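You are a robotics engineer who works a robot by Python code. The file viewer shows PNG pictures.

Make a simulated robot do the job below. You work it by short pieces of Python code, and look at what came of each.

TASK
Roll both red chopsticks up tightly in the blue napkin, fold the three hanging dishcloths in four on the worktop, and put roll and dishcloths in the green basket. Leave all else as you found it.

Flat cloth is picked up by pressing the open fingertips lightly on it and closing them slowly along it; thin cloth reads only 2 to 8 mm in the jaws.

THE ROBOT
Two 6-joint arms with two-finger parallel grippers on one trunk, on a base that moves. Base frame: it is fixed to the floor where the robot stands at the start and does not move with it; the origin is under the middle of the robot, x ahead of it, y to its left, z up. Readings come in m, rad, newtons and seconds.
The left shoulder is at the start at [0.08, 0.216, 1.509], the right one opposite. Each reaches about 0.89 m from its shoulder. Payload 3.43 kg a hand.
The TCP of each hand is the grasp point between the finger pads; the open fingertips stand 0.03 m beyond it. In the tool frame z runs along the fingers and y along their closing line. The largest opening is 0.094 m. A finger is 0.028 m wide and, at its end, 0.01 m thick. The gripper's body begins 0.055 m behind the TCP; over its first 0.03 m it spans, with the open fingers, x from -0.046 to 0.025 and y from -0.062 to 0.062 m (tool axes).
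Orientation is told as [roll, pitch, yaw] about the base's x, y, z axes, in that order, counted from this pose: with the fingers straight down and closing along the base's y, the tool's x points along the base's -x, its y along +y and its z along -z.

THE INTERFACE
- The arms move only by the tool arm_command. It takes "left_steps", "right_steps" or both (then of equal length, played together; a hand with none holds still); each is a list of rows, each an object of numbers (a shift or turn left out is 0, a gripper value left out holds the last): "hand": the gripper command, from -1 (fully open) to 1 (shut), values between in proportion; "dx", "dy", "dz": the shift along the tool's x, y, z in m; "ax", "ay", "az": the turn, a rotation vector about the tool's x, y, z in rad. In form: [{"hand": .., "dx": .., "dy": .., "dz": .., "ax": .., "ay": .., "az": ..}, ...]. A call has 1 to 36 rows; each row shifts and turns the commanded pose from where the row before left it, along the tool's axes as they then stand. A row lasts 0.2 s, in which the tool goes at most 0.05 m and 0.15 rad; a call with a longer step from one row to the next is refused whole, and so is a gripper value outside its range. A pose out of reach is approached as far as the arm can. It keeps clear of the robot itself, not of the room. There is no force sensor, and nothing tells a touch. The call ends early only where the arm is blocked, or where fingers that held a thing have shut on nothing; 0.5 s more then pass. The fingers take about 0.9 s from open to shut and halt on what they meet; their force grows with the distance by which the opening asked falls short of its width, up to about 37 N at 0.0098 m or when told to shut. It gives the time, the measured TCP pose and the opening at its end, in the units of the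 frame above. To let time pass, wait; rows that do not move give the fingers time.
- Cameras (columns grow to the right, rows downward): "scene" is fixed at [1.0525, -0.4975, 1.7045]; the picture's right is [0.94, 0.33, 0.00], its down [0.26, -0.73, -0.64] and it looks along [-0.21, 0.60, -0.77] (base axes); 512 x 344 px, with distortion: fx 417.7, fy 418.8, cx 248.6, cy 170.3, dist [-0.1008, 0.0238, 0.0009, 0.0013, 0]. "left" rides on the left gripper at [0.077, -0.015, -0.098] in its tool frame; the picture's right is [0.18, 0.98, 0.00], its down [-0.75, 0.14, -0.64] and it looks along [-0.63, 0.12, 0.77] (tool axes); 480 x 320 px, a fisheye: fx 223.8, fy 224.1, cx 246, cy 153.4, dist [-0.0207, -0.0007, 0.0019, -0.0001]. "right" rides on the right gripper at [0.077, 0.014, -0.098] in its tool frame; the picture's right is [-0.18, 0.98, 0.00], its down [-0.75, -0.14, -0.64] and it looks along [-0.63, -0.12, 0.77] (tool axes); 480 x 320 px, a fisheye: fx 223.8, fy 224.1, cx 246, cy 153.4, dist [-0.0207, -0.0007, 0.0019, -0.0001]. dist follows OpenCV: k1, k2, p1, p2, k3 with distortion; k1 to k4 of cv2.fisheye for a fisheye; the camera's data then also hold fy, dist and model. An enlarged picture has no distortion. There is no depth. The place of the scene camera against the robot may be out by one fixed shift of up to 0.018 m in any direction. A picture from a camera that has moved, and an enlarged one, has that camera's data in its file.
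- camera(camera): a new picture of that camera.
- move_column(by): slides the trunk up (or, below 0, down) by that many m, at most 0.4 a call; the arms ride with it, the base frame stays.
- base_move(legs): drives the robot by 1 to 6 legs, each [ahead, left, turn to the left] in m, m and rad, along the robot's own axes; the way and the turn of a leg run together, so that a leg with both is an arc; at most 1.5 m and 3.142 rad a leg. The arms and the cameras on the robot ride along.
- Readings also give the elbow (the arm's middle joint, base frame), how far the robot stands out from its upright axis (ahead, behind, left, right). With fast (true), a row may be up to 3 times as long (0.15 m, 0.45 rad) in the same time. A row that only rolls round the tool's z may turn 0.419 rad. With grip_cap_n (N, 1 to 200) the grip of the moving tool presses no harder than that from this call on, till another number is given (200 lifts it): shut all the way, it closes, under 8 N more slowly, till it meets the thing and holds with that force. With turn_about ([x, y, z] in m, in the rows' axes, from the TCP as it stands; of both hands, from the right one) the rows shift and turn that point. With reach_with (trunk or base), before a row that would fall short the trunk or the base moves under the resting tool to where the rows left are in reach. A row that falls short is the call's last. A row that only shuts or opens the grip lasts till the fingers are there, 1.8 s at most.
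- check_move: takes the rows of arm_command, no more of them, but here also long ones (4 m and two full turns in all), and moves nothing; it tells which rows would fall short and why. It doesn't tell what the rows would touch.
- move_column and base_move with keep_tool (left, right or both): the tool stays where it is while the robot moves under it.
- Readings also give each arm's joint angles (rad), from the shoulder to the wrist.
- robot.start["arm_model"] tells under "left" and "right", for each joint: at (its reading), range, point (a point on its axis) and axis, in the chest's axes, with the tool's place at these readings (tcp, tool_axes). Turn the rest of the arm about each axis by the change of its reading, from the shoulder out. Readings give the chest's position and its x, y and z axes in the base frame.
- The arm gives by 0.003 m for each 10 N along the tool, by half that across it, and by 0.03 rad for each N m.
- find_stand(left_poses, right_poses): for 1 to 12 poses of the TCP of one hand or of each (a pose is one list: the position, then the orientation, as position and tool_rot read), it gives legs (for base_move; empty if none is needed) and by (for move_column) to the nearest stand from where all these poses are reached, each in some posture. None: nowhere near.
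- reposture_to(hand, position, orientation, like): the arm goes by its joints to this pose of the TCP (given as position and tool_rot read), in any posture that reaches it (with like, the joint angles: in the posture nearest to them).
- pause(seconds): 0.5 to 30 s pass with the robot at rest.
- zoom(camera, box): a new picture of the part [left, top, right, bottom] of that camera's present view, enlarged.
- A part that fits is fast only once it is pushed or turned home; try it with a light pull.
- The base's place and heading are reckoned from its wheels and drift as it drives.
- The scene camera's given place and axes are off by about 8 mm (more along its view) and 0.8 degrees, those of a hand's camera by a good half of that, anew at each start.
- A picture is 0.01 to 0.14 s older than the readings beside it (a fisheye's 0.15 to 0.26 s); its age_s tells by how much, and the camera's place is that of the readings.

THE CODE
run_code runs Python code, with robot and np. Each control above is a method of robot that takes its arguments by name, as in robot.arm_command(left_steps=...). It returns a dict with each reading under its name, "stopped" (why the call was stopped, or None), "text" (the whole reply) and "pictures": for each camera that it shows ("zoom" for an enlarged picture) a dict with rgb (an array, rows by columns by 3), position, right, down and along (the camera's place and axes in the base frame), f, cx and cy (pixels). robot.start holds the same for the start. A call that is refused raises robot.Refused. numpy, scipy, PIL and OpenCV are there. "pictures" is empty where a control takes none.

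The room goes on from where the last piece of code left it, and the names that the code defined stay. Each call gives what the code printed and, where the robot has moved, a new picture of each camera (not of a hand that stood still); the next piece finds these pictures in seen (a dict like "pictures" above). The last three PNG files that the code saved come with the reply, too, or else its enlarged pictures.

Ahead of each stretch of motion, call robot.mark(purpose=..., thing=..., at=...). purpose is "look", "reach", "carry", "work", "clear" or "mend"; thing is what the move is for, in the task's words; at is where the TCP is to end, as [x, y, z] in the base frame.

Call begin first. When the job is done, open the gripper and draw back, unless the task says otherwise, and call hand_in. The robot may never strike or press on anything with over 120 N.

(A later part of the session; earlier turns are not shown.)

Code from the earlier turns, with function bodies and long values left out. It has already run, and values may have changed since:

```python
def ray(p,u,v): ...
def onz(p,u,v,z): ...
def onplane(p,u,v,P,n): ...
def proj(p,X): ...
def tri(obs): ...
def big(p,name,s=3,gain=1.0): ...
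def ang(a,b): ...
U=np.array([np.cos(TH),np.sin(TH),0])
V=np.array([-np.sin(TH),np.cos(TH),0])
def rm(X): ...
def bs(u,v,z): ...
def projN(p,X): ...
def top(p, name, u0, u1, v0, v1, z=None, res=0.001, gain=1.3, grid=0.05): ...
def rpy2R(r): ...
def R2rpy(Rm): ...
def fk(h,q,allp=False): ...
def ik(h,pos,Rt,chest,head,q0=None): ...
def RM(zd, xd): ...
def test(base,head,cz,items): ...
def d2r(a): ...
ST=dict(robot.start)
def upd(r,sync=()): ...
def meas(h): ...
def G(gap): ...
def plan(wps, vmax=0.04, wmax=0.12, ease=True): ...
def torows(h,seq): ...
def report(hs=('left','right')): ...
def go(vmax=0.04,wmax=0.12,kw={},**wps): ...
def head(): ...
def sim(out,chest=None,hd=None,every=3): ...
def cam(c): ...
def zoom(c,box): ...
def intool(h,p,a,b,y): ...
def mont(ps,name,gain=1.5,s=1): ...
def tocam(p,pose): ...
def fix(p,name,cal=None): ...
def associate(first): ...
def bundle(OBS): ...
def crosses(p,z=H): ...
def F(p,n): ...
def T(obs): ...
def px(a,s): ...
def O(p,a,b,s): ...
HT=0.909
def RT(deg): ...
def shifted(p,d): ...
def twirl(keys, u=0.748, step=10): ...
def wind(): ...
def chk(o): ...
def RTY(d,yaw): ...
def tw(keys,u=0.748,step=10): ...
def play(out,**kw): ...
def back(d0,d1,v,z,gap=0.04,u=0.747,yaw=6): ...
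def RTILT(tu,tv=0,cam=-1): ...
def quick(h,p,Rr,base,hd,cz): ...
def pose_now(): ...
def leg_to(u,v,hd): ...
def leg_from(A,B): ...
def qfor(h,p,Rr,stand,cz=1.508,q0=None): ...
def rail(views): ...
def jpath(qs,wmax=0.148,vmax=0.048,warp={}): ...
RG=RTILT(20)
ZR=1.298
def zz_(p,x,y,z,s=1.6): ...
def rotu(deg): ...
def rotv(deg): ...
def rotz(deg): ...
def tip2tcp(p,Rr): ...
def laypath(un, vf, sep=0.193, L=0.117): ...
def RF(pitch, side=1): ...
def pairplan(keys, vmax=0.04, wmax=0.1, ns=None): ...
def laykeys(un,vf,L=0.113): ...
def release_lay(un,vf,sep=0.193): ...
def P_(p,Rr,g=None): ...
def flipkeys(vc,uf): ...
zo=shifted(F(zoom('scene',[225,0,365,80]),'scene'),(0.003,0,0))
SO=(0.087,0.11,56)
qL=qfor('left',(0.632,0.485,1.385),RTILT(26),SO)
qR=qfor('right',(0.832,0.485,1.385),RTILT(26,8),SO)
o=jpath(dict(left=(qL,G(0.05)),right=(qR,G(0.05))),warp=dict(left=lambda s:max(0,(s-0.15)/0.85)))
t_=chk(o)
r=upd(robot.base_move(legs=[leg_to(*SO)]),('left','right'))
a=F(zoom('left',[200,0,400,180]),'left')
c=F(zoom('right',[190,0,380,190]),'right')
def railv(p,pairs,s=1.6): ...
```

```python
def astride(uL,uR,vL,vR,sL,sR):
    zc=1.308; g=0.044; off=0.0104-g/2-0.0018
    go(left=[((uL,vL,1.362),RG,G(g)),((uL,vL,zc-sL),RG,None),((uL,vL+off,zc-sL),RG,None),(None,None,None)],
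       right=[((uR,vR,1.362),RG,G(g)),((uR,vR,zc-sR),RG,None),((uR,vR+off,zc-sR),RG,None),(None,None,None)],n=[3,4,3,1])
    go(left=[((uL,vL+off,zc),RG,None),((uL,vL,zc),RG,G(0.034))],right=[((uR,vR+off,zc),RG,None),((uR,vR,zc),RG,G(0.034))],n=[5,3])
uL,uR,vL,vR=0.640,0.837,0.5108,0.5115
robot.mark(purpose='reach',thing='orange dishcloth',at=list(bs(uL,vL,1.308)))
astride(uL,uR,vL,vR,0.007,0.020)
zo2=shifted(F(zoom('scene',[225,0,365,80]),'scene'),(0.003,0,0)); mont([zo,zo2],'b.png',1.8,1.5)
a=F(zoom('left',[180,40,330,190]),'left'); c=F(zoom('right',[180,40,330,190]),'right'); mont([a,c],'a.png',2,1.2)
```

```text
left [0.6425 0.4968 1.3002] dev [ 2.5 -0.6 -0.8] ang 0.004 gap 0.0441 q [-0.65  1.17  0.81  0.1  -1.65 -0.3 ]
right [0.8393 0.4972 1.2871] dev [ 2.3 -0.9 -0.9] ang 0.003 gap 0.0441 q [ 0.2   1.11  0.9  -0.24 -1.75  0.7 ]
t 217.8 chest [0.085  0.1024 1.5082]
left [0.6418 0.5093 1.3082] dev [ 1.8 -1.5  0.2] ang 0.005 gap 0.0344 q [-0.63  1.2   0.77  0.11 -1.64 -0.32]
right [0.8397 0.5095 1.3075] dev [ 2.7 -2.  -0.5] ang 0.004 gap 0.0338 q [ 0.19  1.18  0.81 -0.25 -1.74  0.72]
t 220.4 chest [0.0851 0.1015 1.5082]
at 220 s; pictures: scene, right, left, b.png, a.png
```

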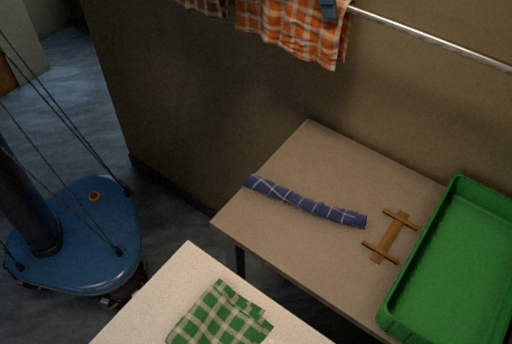

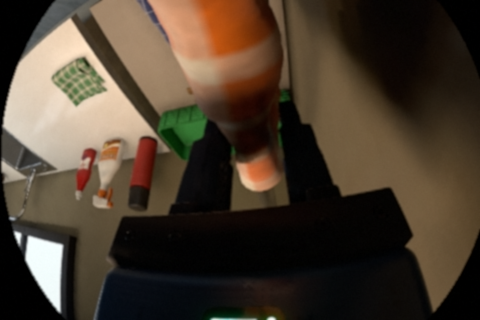

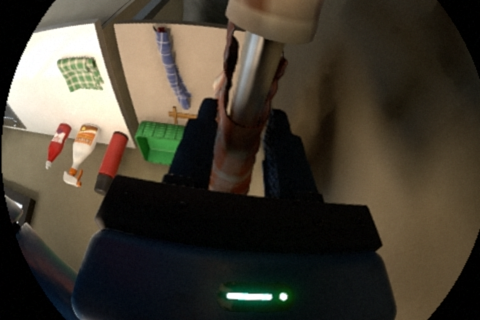

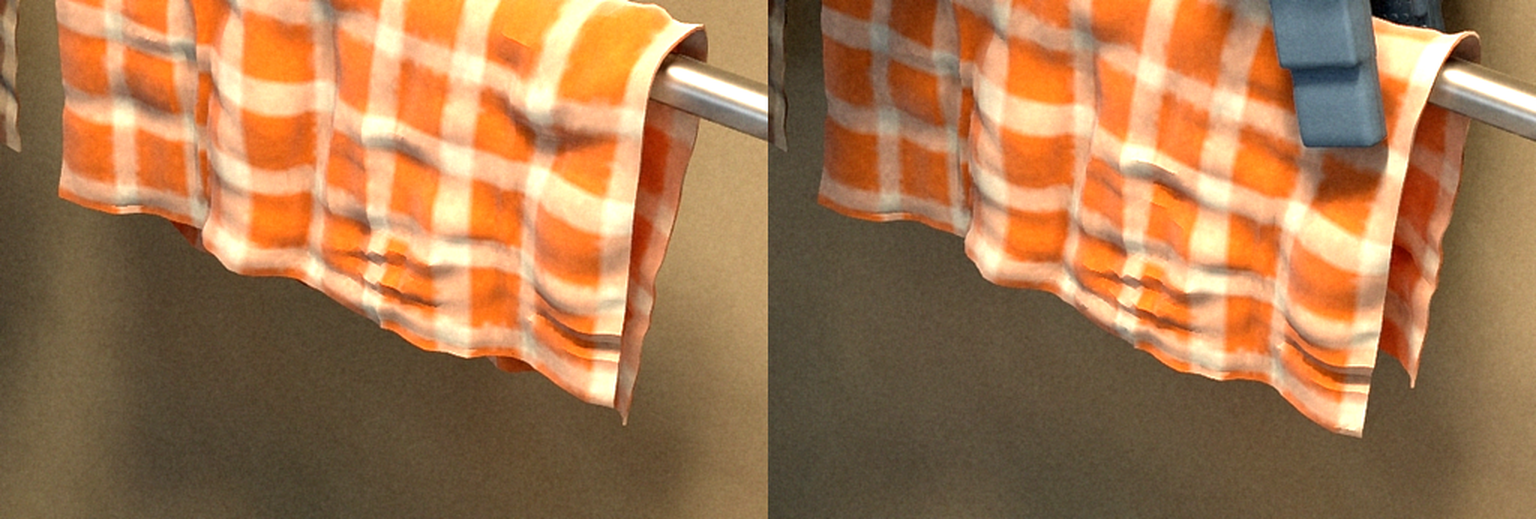

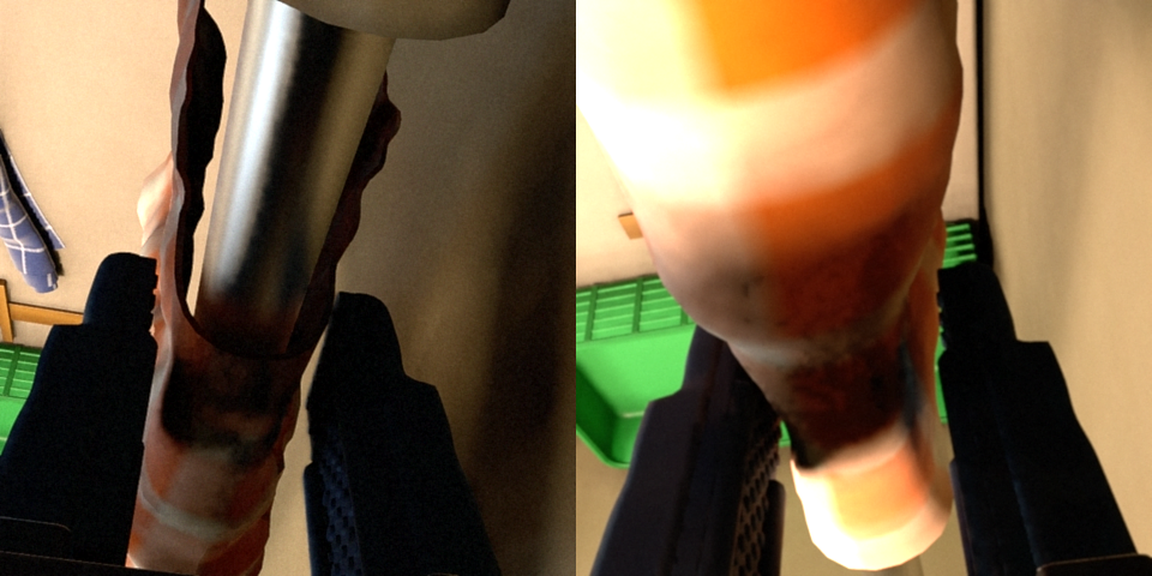

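```python
def pinch_rail(uL,uR,vL,vR):
    go(left=[((uL,vL,1.308),RG,1.0)],right=[((uR,vR,1.308),RG,1.0)],kw=dict(grip_cap_n=11))
    go(left=[((uL,vL,1.3085),RG,None),(None,None,None)],right=[((uR,vR,1.3085),RG,None),(None,None,None)],n=[3,1])
    print('gaps',ST['left_finger_gap'],ST['right_finger_gap'])
    go(left=[((uL,vL,1.324),RG,None),((uL,vL,1.345),RG,None)],right=[((uR,vR,1.324),RG,None),((uR,vR,1.345),RG,None)],n=[3,8])
    assert min(ST['left_finger_gap'],ST['right_finger_gap'])>0.002
    go(left=[((uL,vL-0.01,1.39),RG,None)],right=[((uR,vR-0.01,1.39),RG,None)],n=[4],kw=dict(grip_cap_n=25))
robot.mark(purpose='work',thing='orange dishcloth',at=list(bs(uL,0.50,1.39)))
pinch_rail(uL,uR,0.5102,0.5108)
a=F(zoom('left',[180,0,310,140]),'left'); c=F(zoom('right',[180,0,310,140]),'right'); mont([a,c],'a.png',2,1.2)
```

```text
left [0.6418 0.5071 1.3101] dev [ 1.8 -3.1  2.1] ang 0.006 gap 0.0208 q [-0.63  1.2   0.78  0.11 -1.64 -0.31]
right [0.8395 0.5077 1.3086] dev [ 2.5 -3.1  0.6] ang 0.004 gap 0.0214 q [ 0.19  1.18  0.82 -0.24 -1.74  0.72]
t 222.1 chest [0.0847 0.1003 1.5083]
left [0.6418 0.5071 1.3103] dev [ 1.8 -3.1  1.8] ang 0.006 gap 0.0208 q [-0.63  1.2   0.77  0.11 -1.64 -0.31]
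right [0.8393 0.5077 1.31  ] dev [ 2.3 -3.1  1.5] ang 0.004 gap 0.0204 q [ 0.19  1.18  0.81 -0.24 -1.74  0.71]
t 223.4 chest [0.0842 0.0999 1.5082]
gaps 0.0208 0.0204
left [0.6413 0.5092 1.3453] dev [ 1.3 -1.   0.3] ang 0.006 gap 0.0065 q [-0.63  1.26  0.76  0.12 -1.7  -0.31]
right [0.8398 0.5091 1.3452] dev [ 2.8 -1.7  0.2] ang 0.005 gap 0.0141 q [ 0.19  1.24  0.81 -0.25 -1.79  0.7 ]
t 226.2 chest [0.0848 0.1015 1.5082]
left [0.6419 0.4985 1.391 ] dev [ 1.9 -1.7  1. ] ang 0.006 gap 0.0065 q [-0.65  1.34  0.75  0.11 -1.76 -0.29]
right [0.8396 0.4989 1.3907] dev [ 2.6 -1.9  0.7] ang 0.005 gap 0.0065 q [ 0.2   1.29  0.84 -0.25 -1.87  0.67]
t 227.5 chest [0.0849 0.1014 1.5082]
at 228 s; pictures: scene, right, left, a.png
```

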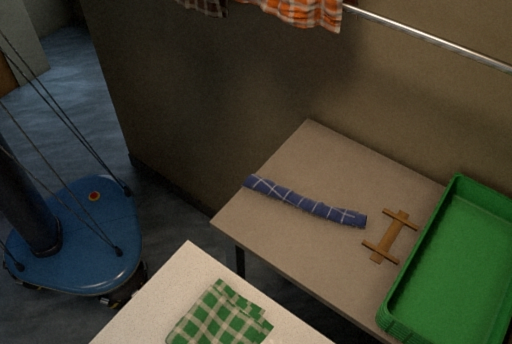

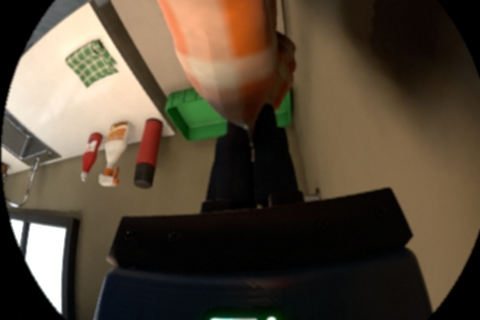

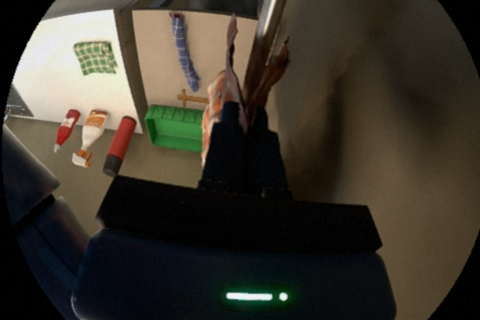

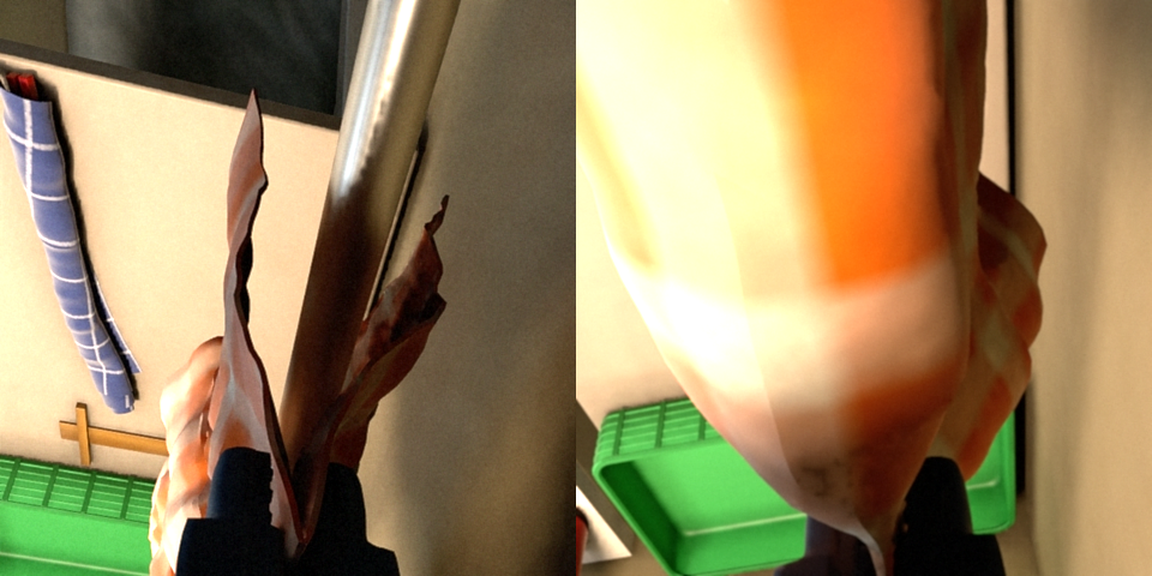

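```python
def to_counter(dv,name):
    robot.mark(purpose='carry',thing=name,at=list(bs(0.768,0.11+dv,1.083)))
    S_=(0.40,-0.18+dv,15); A=pose_now(); B=(A[0]+0.02,A[1]-0.14,A[2]-3)
    r=upd(robot.base_move(legs=[leg_from(A,B),leg_from(B,S_)]),('left','right')); print(r['stopped'],pose_now()); assert not r['stopped']
def over_edge(dv):
    o=pairplan([((1.01,-0.15+dv,1.19),rotz(-28)@rotu(6)@RG),((0.89,-0.01+dv,1.10),rotz(-10)@rotu(10)@RG),((0.80,0.09+dv,1.08),rotu(10)@RG),((0.778,0.112+dv,1.065),rotu(10)@RG)],ns=[0,0,0,2]); t_=chk(o); print(t_); assert 'every row' in t_
    play(o)
dv=-0.195
to_counter(dv,'orange dishcloth'); over_edge(dv)
a=F(zoom('left',[150,0,350,130]),'left'); c=F(cam('right'),'right'); mont([a,c],'a.png',1.1,1.6)
```

```text
None (np.float64(0.403544631688305), np.float64(-0.3672734951443545), np.float64(15.650873039963626))
every row is in reach
left [ 0.7665 -0.0876  1.0924] dev [-1.2  0.3 -0.4] ang 0.006 gap 0.0065 q [-0.21 -0.13  2.26 -0.14 -1.77 -0.14]
right [ 0.964  -0.088   1.0924] dev [-1.3 -0.2 -1.1] ang 0.005 gap 0.0063 q [-0.61  0.63  1.19 -0.16 -1.46  0.89]
t 238.0 chest [ 0.3996 -0.3669  1.5082]
at 238 s; pictures: scene, right, left, a.png
```

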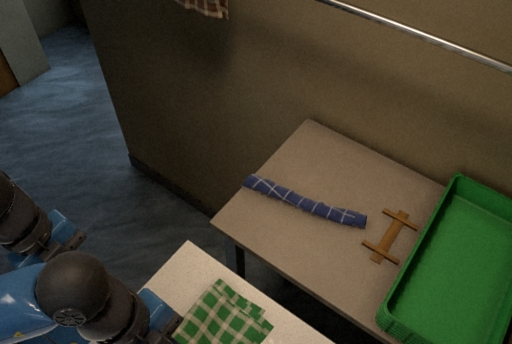

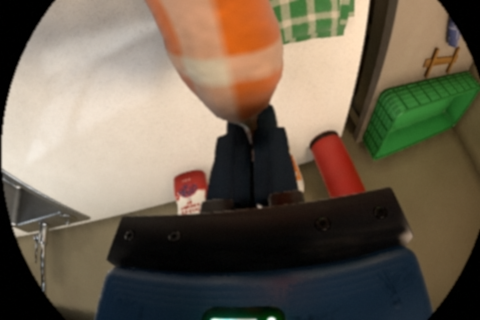

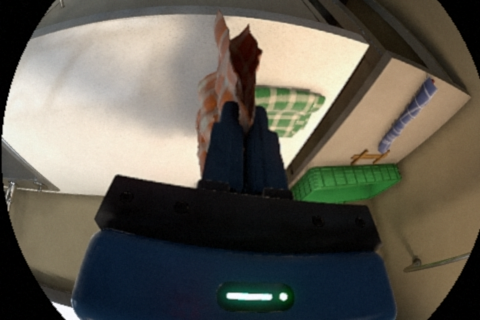

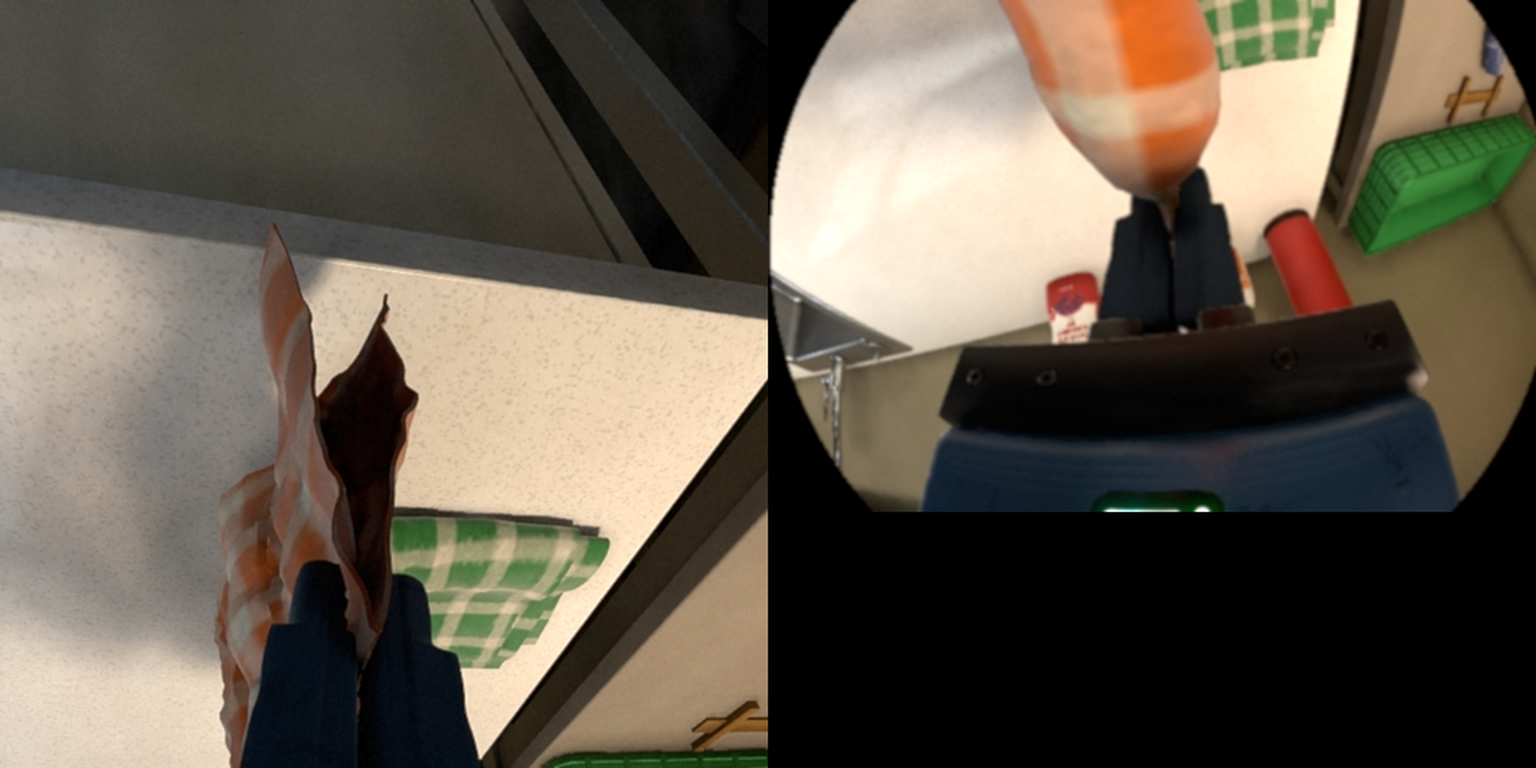

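```python
print('edge',zz_(a,10,211,HT),zz_(a,400,273,HT),zz_(a,760,321,HT),'left end',zz_(a,767,385,HT),zz_(a,490,750,HT))
print('green',zz_(a,608,540,0.92),zz_(a,500,668,0.918))
for x,y in [(274,225),(386,295)]: print([rm(onz(a,px(x,1.6),px(y,1.6),z)) for z in (0.93,0.945,0.96,0.975)])
cc=F(zoom('right',[100,0,300,100]),'right'); big(cc,'a.png',1,1)
```

```text
edge [ 0.7724 -0.1777  0.909 ] [ 0.7742 -0.0501  0.909 ] [0.7729 0.1017 0.909 ] left end [0.7982 0.1263 0.909 ] [1.1627 0.1276 0.909 ]
green [0.8853 0.0916 0.92  ] [1.0133 0.0782 0.918 ]
[array([ 0.7562, -0.097 ,  0.93  ]), array([ 0.7498, -0.098 ,  0.945 ]), array([ 0.7434, -0.099 ,  0.96  ]), array([ 0.737, -0.1  ,  0.975])]
[array([ 0.7717, -0.0585,  0.93  ]), array([ 0.7643, -0.0621,  0.945 ]), array([ 0.7569, -0.0656,  0.96  ]), array([ 0.7494, -0.0692,  0.975 ])]
at 239 s; pictures: a.png
```

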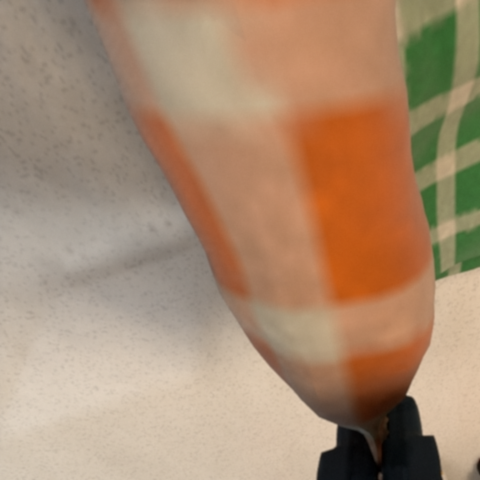

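```python
def laykeys(un,vf,L=0.113,rr=31):
    return [((un,v,z),rotu(ro)@RG) for v,z,ro in [(vf+L+0.015,HT+L+0.008,12),(vf+L-0.003,HT+L-0.010,15),(vf+0.55*L,HT+0.48*L,23),(vf+0.018,HT+0.021,rr-1),(vf,HT+0.013,rr)]]
def release_lay(un,vf,sep,rr=31):
    Rr=rotu(rr)@RG; R2=rotu(rr-7)@RG
    K=[((0,-0.001,0.0165),Rr,G(0.02)),((0,-0.002,0.0175),Rr,G(0.022)),((0,-0.003,0.018),Rr,G(0.022)),((-0.002,-0.030,0.026),R2,G(0.022)),((-0.004,-0.035,0.055),R2,G(0.03))]
    return plan(dict(**{h:[(tip2tcp((u+d[0],vf+d[1],HT+d[2]),R_),R_,g) for d,R_,g in K] for h,u in (('left',un),('right',un+sep))},n=[1,1,1,3,2]))
vf=-0.238
o=pairplan(laykeys(0.778,vf,L=0.120),ns=[2,2,4,4,2]); t_=chk(o); print(t_); assert 'every row' in t_
robot.mark(purpose='work',thing='orange dishcloth',at=list(o['left'][-1][0]))
play(o)
o=release_lay(0.778,vf,0.197); t_=chk(o); print(t_); assert 'every row' in t_
robot.mark(purpose='clear',thing='orange dishcloth',at=list(o['left'][-1][0]))
play(o,grip_cap_n=200)
d_=vf+0.028
o=plan(dict(left=[((0.72,-0.015+d_,0.99),RM((0.7,0.15,-0.7),(-0.5,0.75,-0.4)),G(0.05))],right=[((0.93,-0.15+d_,1.08),rotz(70)@RTILT(14),G(0.07))])); t_=chk(o); print(t_); assert 'every row' in t_
robot.mark(purpose='reach',thing='orange dishcloth',at=list(bs(0.745,0.015+d_,0.922)))
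play(o)
a=F(cam('left'),'left'); c=F(cam('right'),'right'); mont([a,c],'a.png',1.0,1.6)
mont([top(p,None,0.70,1.06,-0.12+d_,0.16+d_,z=0.914,res=0.0005,grid=0.02,gain=1) for p in (a,c)],'b.png',1,1)
```

```text
every row is in reach
left [ 0.7671 -0.2529  0.9466] dev [-0.6 -0.4  0.4] ang 0.009 gap 0.0065 q [-0.92 -0.01  1.6  -0.63 -1.6   0.55]
right [ 0.9645 -0.2526  0.9473] dev [-0.8  0.1  0.4] ang 0.006 gap 0.0063 q [-0.24  0.16  1.39  0.3  -0.98  0.52]
t 242.1 chest [ 0.3998 -0.3669  1.5082]
every row is in reach
left [ 0.763  -0.285   0.9901] dev [-0.7 -0.5  0.3] ang 0.004 gap 0.0304 q [-0.96 -0.    1.76 -0.54 -1.7   0.53]
right [ 0.9599 -0.2849  0.9898] dev [-0.8 -0.4  0. ] ang 0.004 gap 0.0304 q [-0.22  0.13  1.6   0.19 -1.22  0.55]
t 244.5 chest [ 0.3997 -0.367   1.5082]
every row is in reach
left [ 0.719 -0.225  0.99 ] dev [-1. -0.  0.] ang 0.006 gap 0.0485 q [-0.91 -0.44  2.03 -0.65 -1.09 -0.  ]
right [ 0.9283 -0.3595  1.08  ] dev [-1.7  0.5  0. ] ang 0.005 gap 0.0703 q [-0.1   0.2   1.87  0.19 -1.89 -0.77]
t 247.2 chest [ 0.3992 -0.3667  1.5082]
at 247 s; pictures: scene, right, left, a.png, b.png
```

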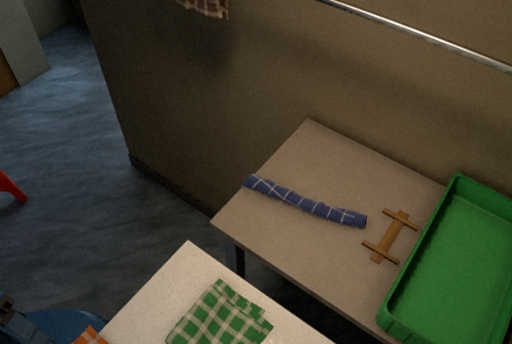

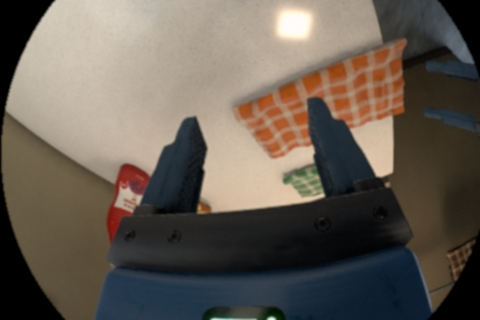

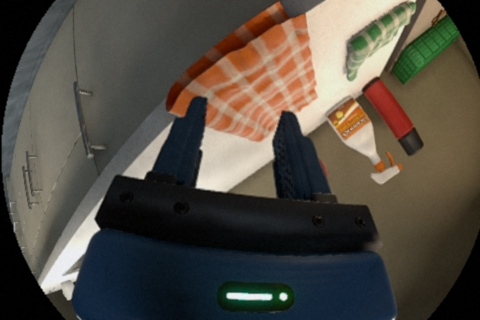

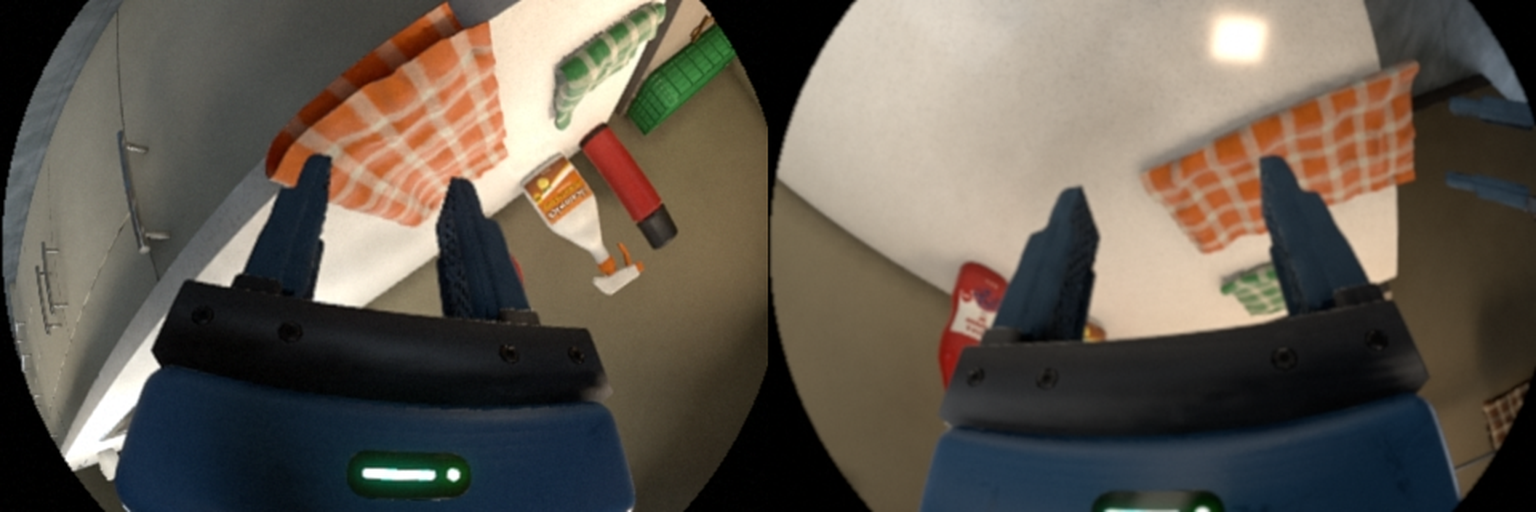

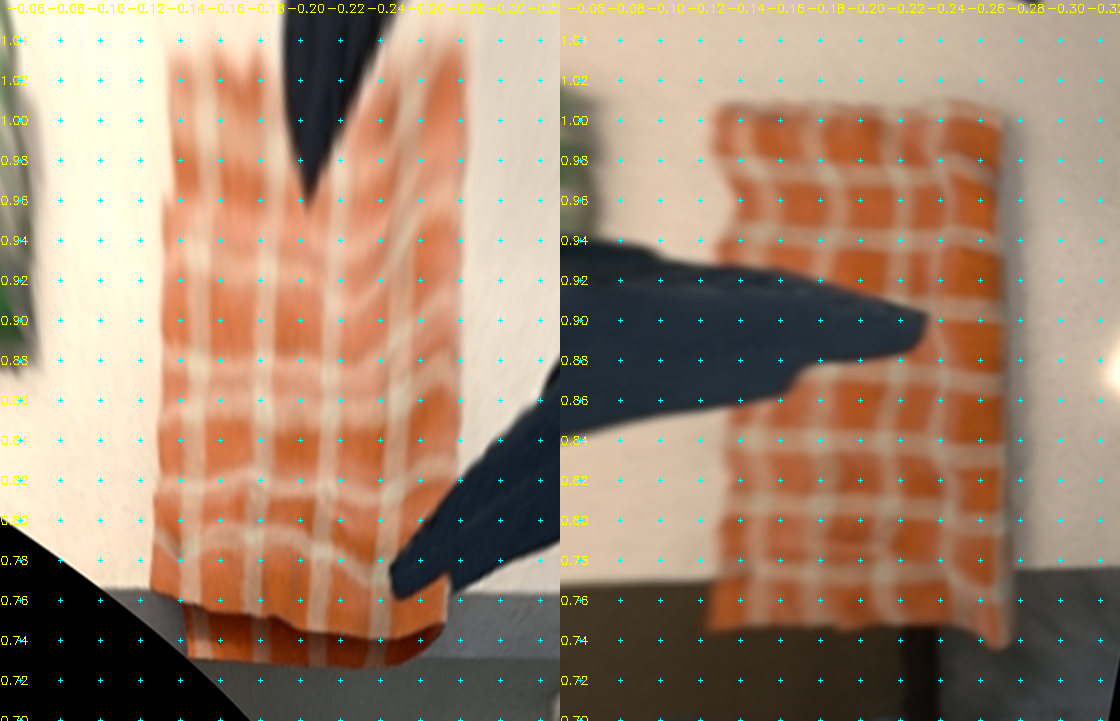

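```python
vc=-0.198
o=plan(dict(left=[P_((0.730,vc,0.915),RF(20),G(0.072))]),wmax=0.13); t_=chk(o); print(t_); assert 'every row' in t_
play(o)
a=F(zoom('left',[150,0,340,190]),'left'); c=F(zoom('right',[290,10,440,170]),'right'); mont([a,c],'a.png',1.2,1.7)
```

```text
every row is in reach
left [ 0.7004 -0.1986  0.9255] dev [-1.4 -0.6  0.2] ang 0.007 gap 0.0725 q [-0.87 -0.54  1.62 -1.68 -0.56  0.37]
t 249.0 chest [ 0.3995 -0.367   1.5082]
at 249 s; pictures: scene, left, a.png
```

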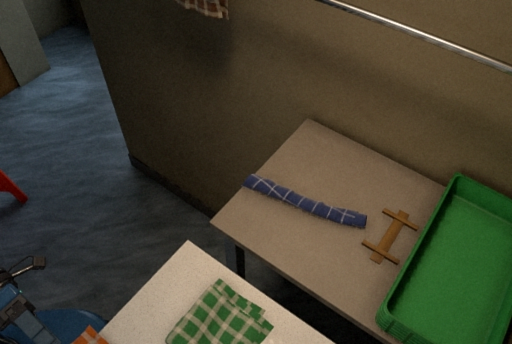

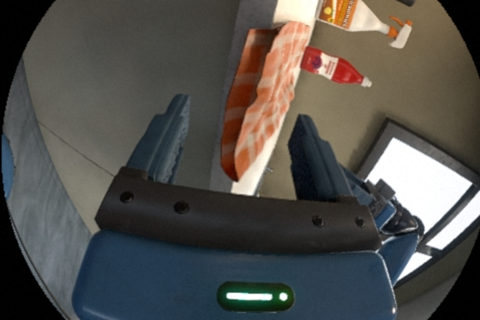

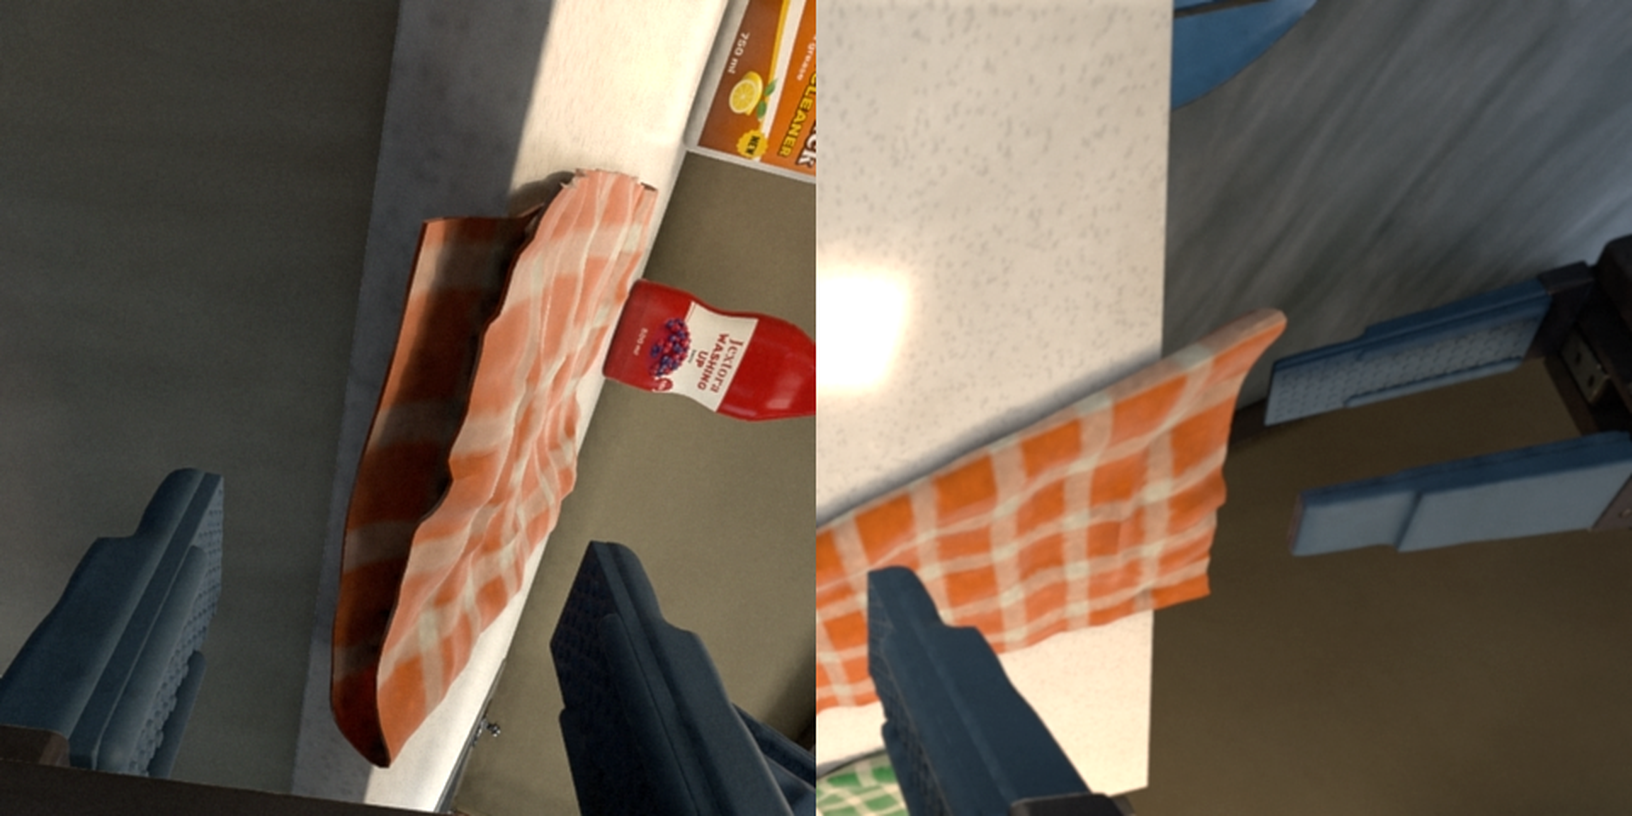

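```python
go(left=[P_((0.770,vc,0.909),RF(20)),P_((0.770,vc,0.912),RF(20),1.0),(None,None,None)],right=[((0.93,-0.39,1.08),None,None),((0.93,-0.40,1.08),None,G(0.0701)),(None,None,None)],n=[3,5,1])
assert ST['left_finger_gap']>0.002
fk_=flipkeys(vc,0.974)
robot.mark(purpose='work',thing='orange dishcloth',at=list(bs(0.974,vc,0.952)))
go(left=fk_[:6],n=[3,3,3,3,3,3])
a=F(zoom('left',[130,0,320,190]),'left'); c=F(zoom('right',[230,60,400,190]),'right'); mont([a,c],'a.png',1.1,1.5)
mont([top(p,None,0.82,1.06,-0.12+d_,0.16+d_,z=0.916,res=0.0005,grid=0.02,gain=1) for p in (F(cam('left'),'left'),c)],'b.png',1,1.2)
```

```text
left [ 0.7416 -0.1988  0.9239] dev [-0.2 -0.8  1.6] ang 0.009 gap 0.0027 q [-0.71 -0.45  1.57 -1.75 -0.43  0.36]
right [ 0.9289 -0.3996  1.0809] dev [-1.1  0.4  0.9] ang 0.005 gap 0.0703 q [-0.01  0.17  1.92  0.21 -1.92 -0.86]
t 251.4 chest [ 0.3994 -0.3671  1.5082]
left [ 0.9645 -0.1978  0.9865] dev [0.  0.2 0. ] ang 0.003 gap 0.0027 q [-0.38  0.58  1.    0.   -1.58 -1.46]
t 255.5 chest [ 0.4005 -0.3671  1.5082]
at 255 s; pictures: scene, right, left, a.png, b.png
```

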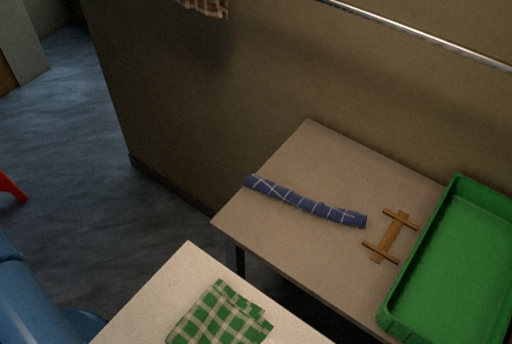

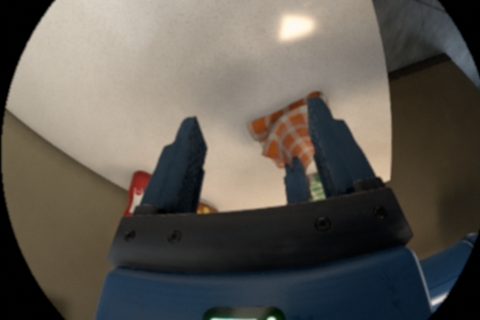

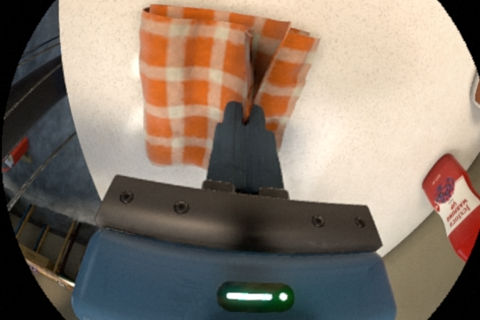

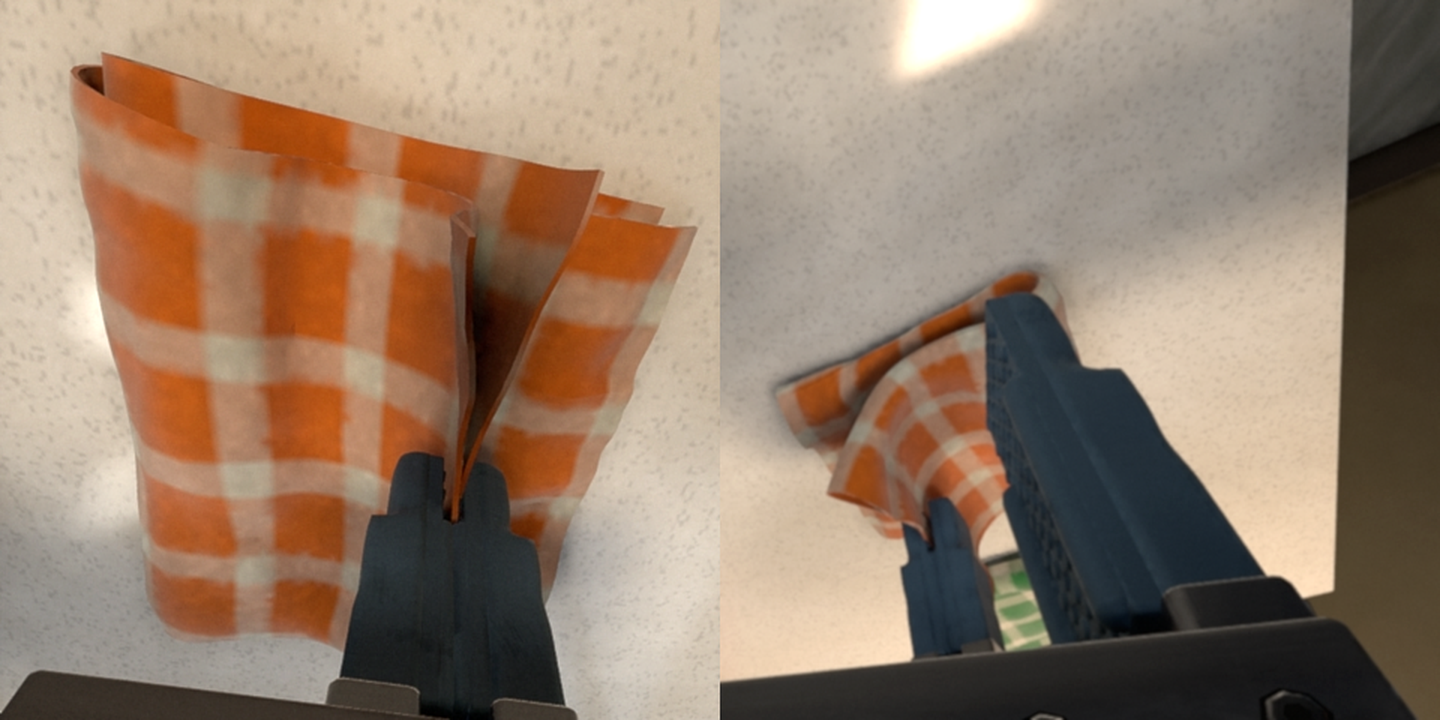

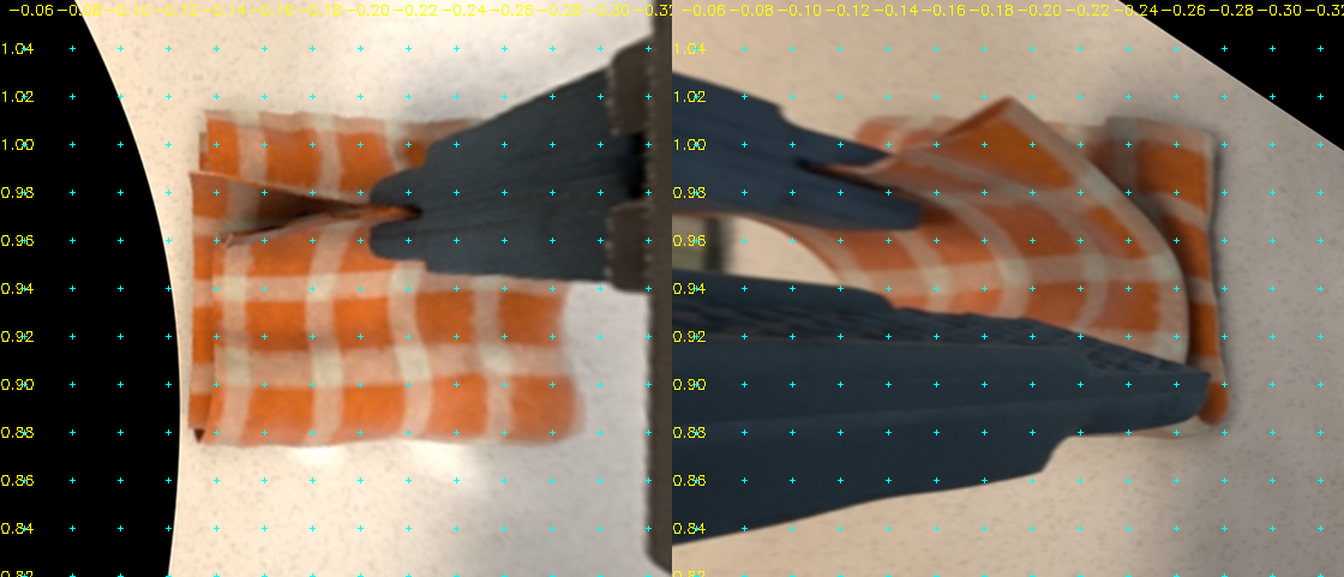

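```python
def land(uf,vc,name):
    go(left=[P_((uf-0.003,vc,0.937),RF(90)),P_((uf,vc,0.924),RF(90))],n=[2,2])
    robot.mark(purpose='clear',thing=name,at=list(bs(uf,vc,1.06)))
    go(left=[P_((uf+0.006,vc,0.928),RF(90),G(0.03)),P_((uf+0.007,vc,0.929),RF(90)),P_((uf+0.008,vc,0.930),RF(90)),P_((uf+0.016,vc,0.95),RF(86)),P_((uf+0.005,vc,1.03),RF(84))],n=[1,1,1,2,3])
land(0.975,vc,'orange dishcloth')
a=F(zoom('left',[130,0,320,190]),'left'); big(a,'a.png',1,1)
top(a,'b.png',0.84,1.06,-0.10+d_,0.14+d_,z=0.918,res=0.0004,grid=0.02,gain=1);
```

```text
left [ 0.9742 -0.198   0.9541] dev [-0.8  0.   0.1] ang 0.004 gap 0.0027 q [-0.38  0.65  0.78  0.   -1.42 -1.46]
t 256.7 chest [ 0.3999 -0.3671  1.5082]
left [ 0.9761 -0.1982  1.0602] dev [-0.8 -0.2  0.4] ang 0.003 gap 0.0296 q [-0.38  0.56  1.27 -0.01 -1.72 -1.46]
t 258.8 chest [ 0.3999 -0.3672  1.5082]
at 259 s; pictures: scene, left, a.png, b.png
```

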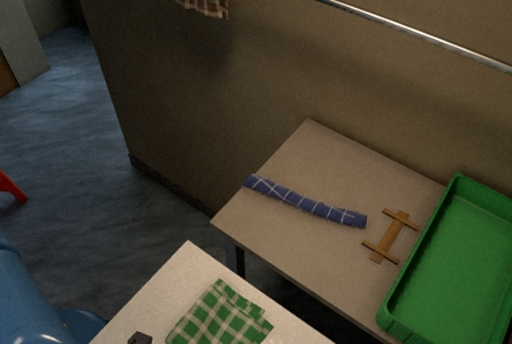

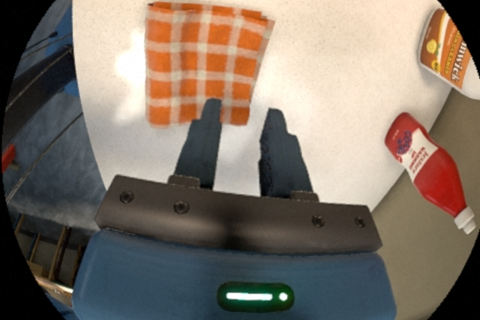

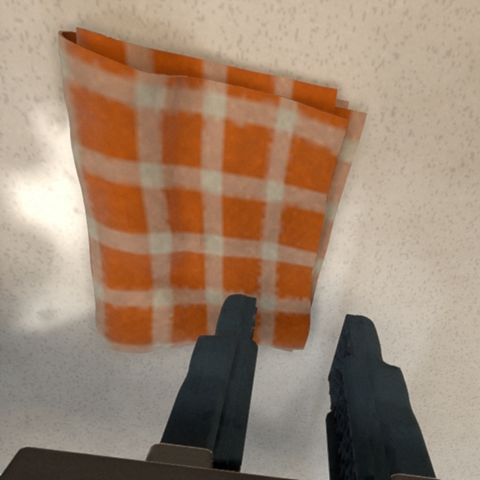

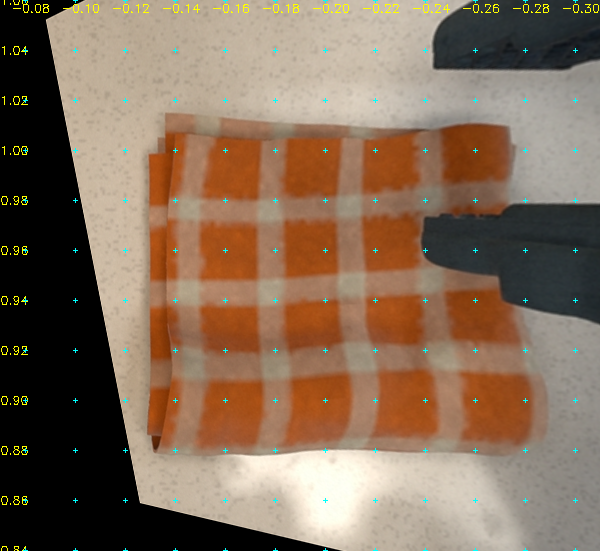

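```python
zb=shifted(F(zoom('scene',[160,0,246,50]),'scene'),(0.003,0,0)); big(zb,'b.png',2,2.2)
best=[]
for hd in range(56,86,4):
  for bu in np.arange(-0.08,0.16,0.02):
    for bv in np.arange(-0.2,0.1,0.02):
        rs=[quick(h,(u,0.512+dv_,z),RG,(bu,bv),hd,1.508) for h,u in (('left',0.325),('right',0.525)) for dv_,z in ((0,1.29),(-0.01,1.39))]
        if all(r['ok'] for r in rs): best.append((round(max(max(r['q6']/1.97 for r in rs),max(r['D']/0.69 for r in rs)),3),hd,round(bu,2),round(bv,2),[float(r['q1']) for r in rs[::2]],[float(r['q6']) for r in rs[1::2]]))
best.sort()
for b_ in best[:10]: print(b_)
```

```text
(np.float64(0.945), 64, np.float64(-0.08), np.float64(-0.04), [-0.45, -0.03], [1.85, 1.86])
(np.float64(0.949), 68, np.float64(-0.08), np.float64(-0.06), [-0.5, -0.1], [1.73, 1.84])
(np.float64(0.949), 68, np.float64(-0.04), np.float64(-0.08), [-0.43, -0.03], [1.82, 1.86])
(np.float64(0.957), 64, np.float64(-0.06), np.float64(-0.06), [-0.41, 0.01], [1.87, 1.82])
(np.float64(0.959), 68, np.float64(-0.06), np.float64(-0.06), [-0.48, -0.07], [1.81, 1.89])
(np.float64(0.959), 72, np.float64(-0.02), np.float64(-0.1), [-0.46, -0.07], [1.76, 1.89])
(np.float64(0.959), 72, np.float64(0.0), np.float64(-0.12), [-0.41, -0.03], [1.77, 1.85])
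(np.float64(0.959), 72, np.float64(0.02), np.float64(-0.12), [-0.39, -0.0], [1.84, 1.89])
(np.float64(0.961), 68, np.float64(-0.06), np.float64(-0.08), [-0.45, -0.06], [1.75, 1.81])
(np.float64(0.961), 76, np.float64(0.08), np.float64(-0.16), [-0.35, 0.02], [1.81, 1.88])
at 259 s; pictures: b.png
```

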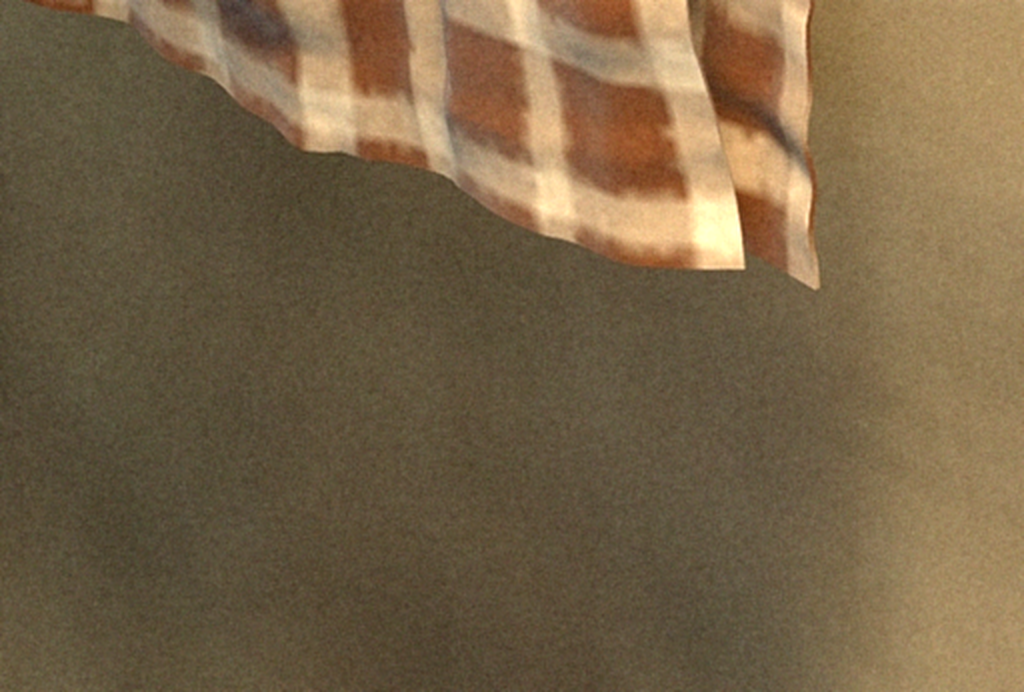

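```python
SB=(0.0,-0.115,72)
qL=qfor('left',(0.328,0.485,1.385),RTILT(24,8),SB); qR=qfor('right',(0.528,0.485,1.385),RTILT(24,10),SB); print(qL,qR)
o=jpath(dict(left=(qL,G(0.05)),right=(qR,G(0.05))),warp=dict(left=lambda s:max(0,(s-0.15)/0.85))); print(len(o['left']),min(np.linalg.norm(a_[0]-b_[0]) for a_,b_ in zip(o['left'],o['right'])))
t_=chk(o); print(t_); assert 'every row' in t_
robot.mark(purpose='reach',thing='brown dishcloth',at=list(bs(0.328,0.485,1.385)))
play(o)
r=upd(robot.base_move(legs=[leg_to(*SB)]),('left','right')); print(r['stopped'],pose_now()); report()
a=F(zoom('left',[200,0,400,180]),'left'); c=F(zoom('right',[190,0,380,190]),'right'); mont([a,c],'a.png',1.6,1.6)
```

```text
[-0.4646  1.1326  0.      1.1627  0.2104 -1.8972 -0.7135] [ 0.0548  1.11    0.      1.2115 -0.3536 -1.9834  1.0399]
16 0.1880110746123921
every row is in reach
left [ 1.0808 -0.3063  1.3864] dev [-0.4  1.4  1.2] ang 0.004 gap 0.0487 q [-0.46  1.13  1.17  0.22 -1.9  -0.71]
right [ 1.1897 -0.4724  1.387 ] dev [-2.3  1.8  1.8] ang 0.004 gap 0.0496 q [ 0.05  1.11  1.22 -0.36 -1.99  1.04]
t 263.2 chest [ 0.3999 -0.3671  1.5082]
None (np.float64(-0.016109910094658033), np.float64(-0.12257761131928634), np.float64(72.94665255304595))
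left [0.3005 0.4887 1.3867] dev [0. 0. 0.] ang 0.000 gap 0.0487 q [-0.46  1.13  1.17  0.22 -1.9  -0.71]
right [0.4988 0.4909 1.3877] dev [0. 0. 0.] ang 0.000 gap 0.0496 q [ 0.05  1.11  1.22 -0.36 -1.99  1.04]
t 267.1 chest [-0.0154 -0.1177  1.5082]
at 267 s; pictures: scene, right, left, a.png
```

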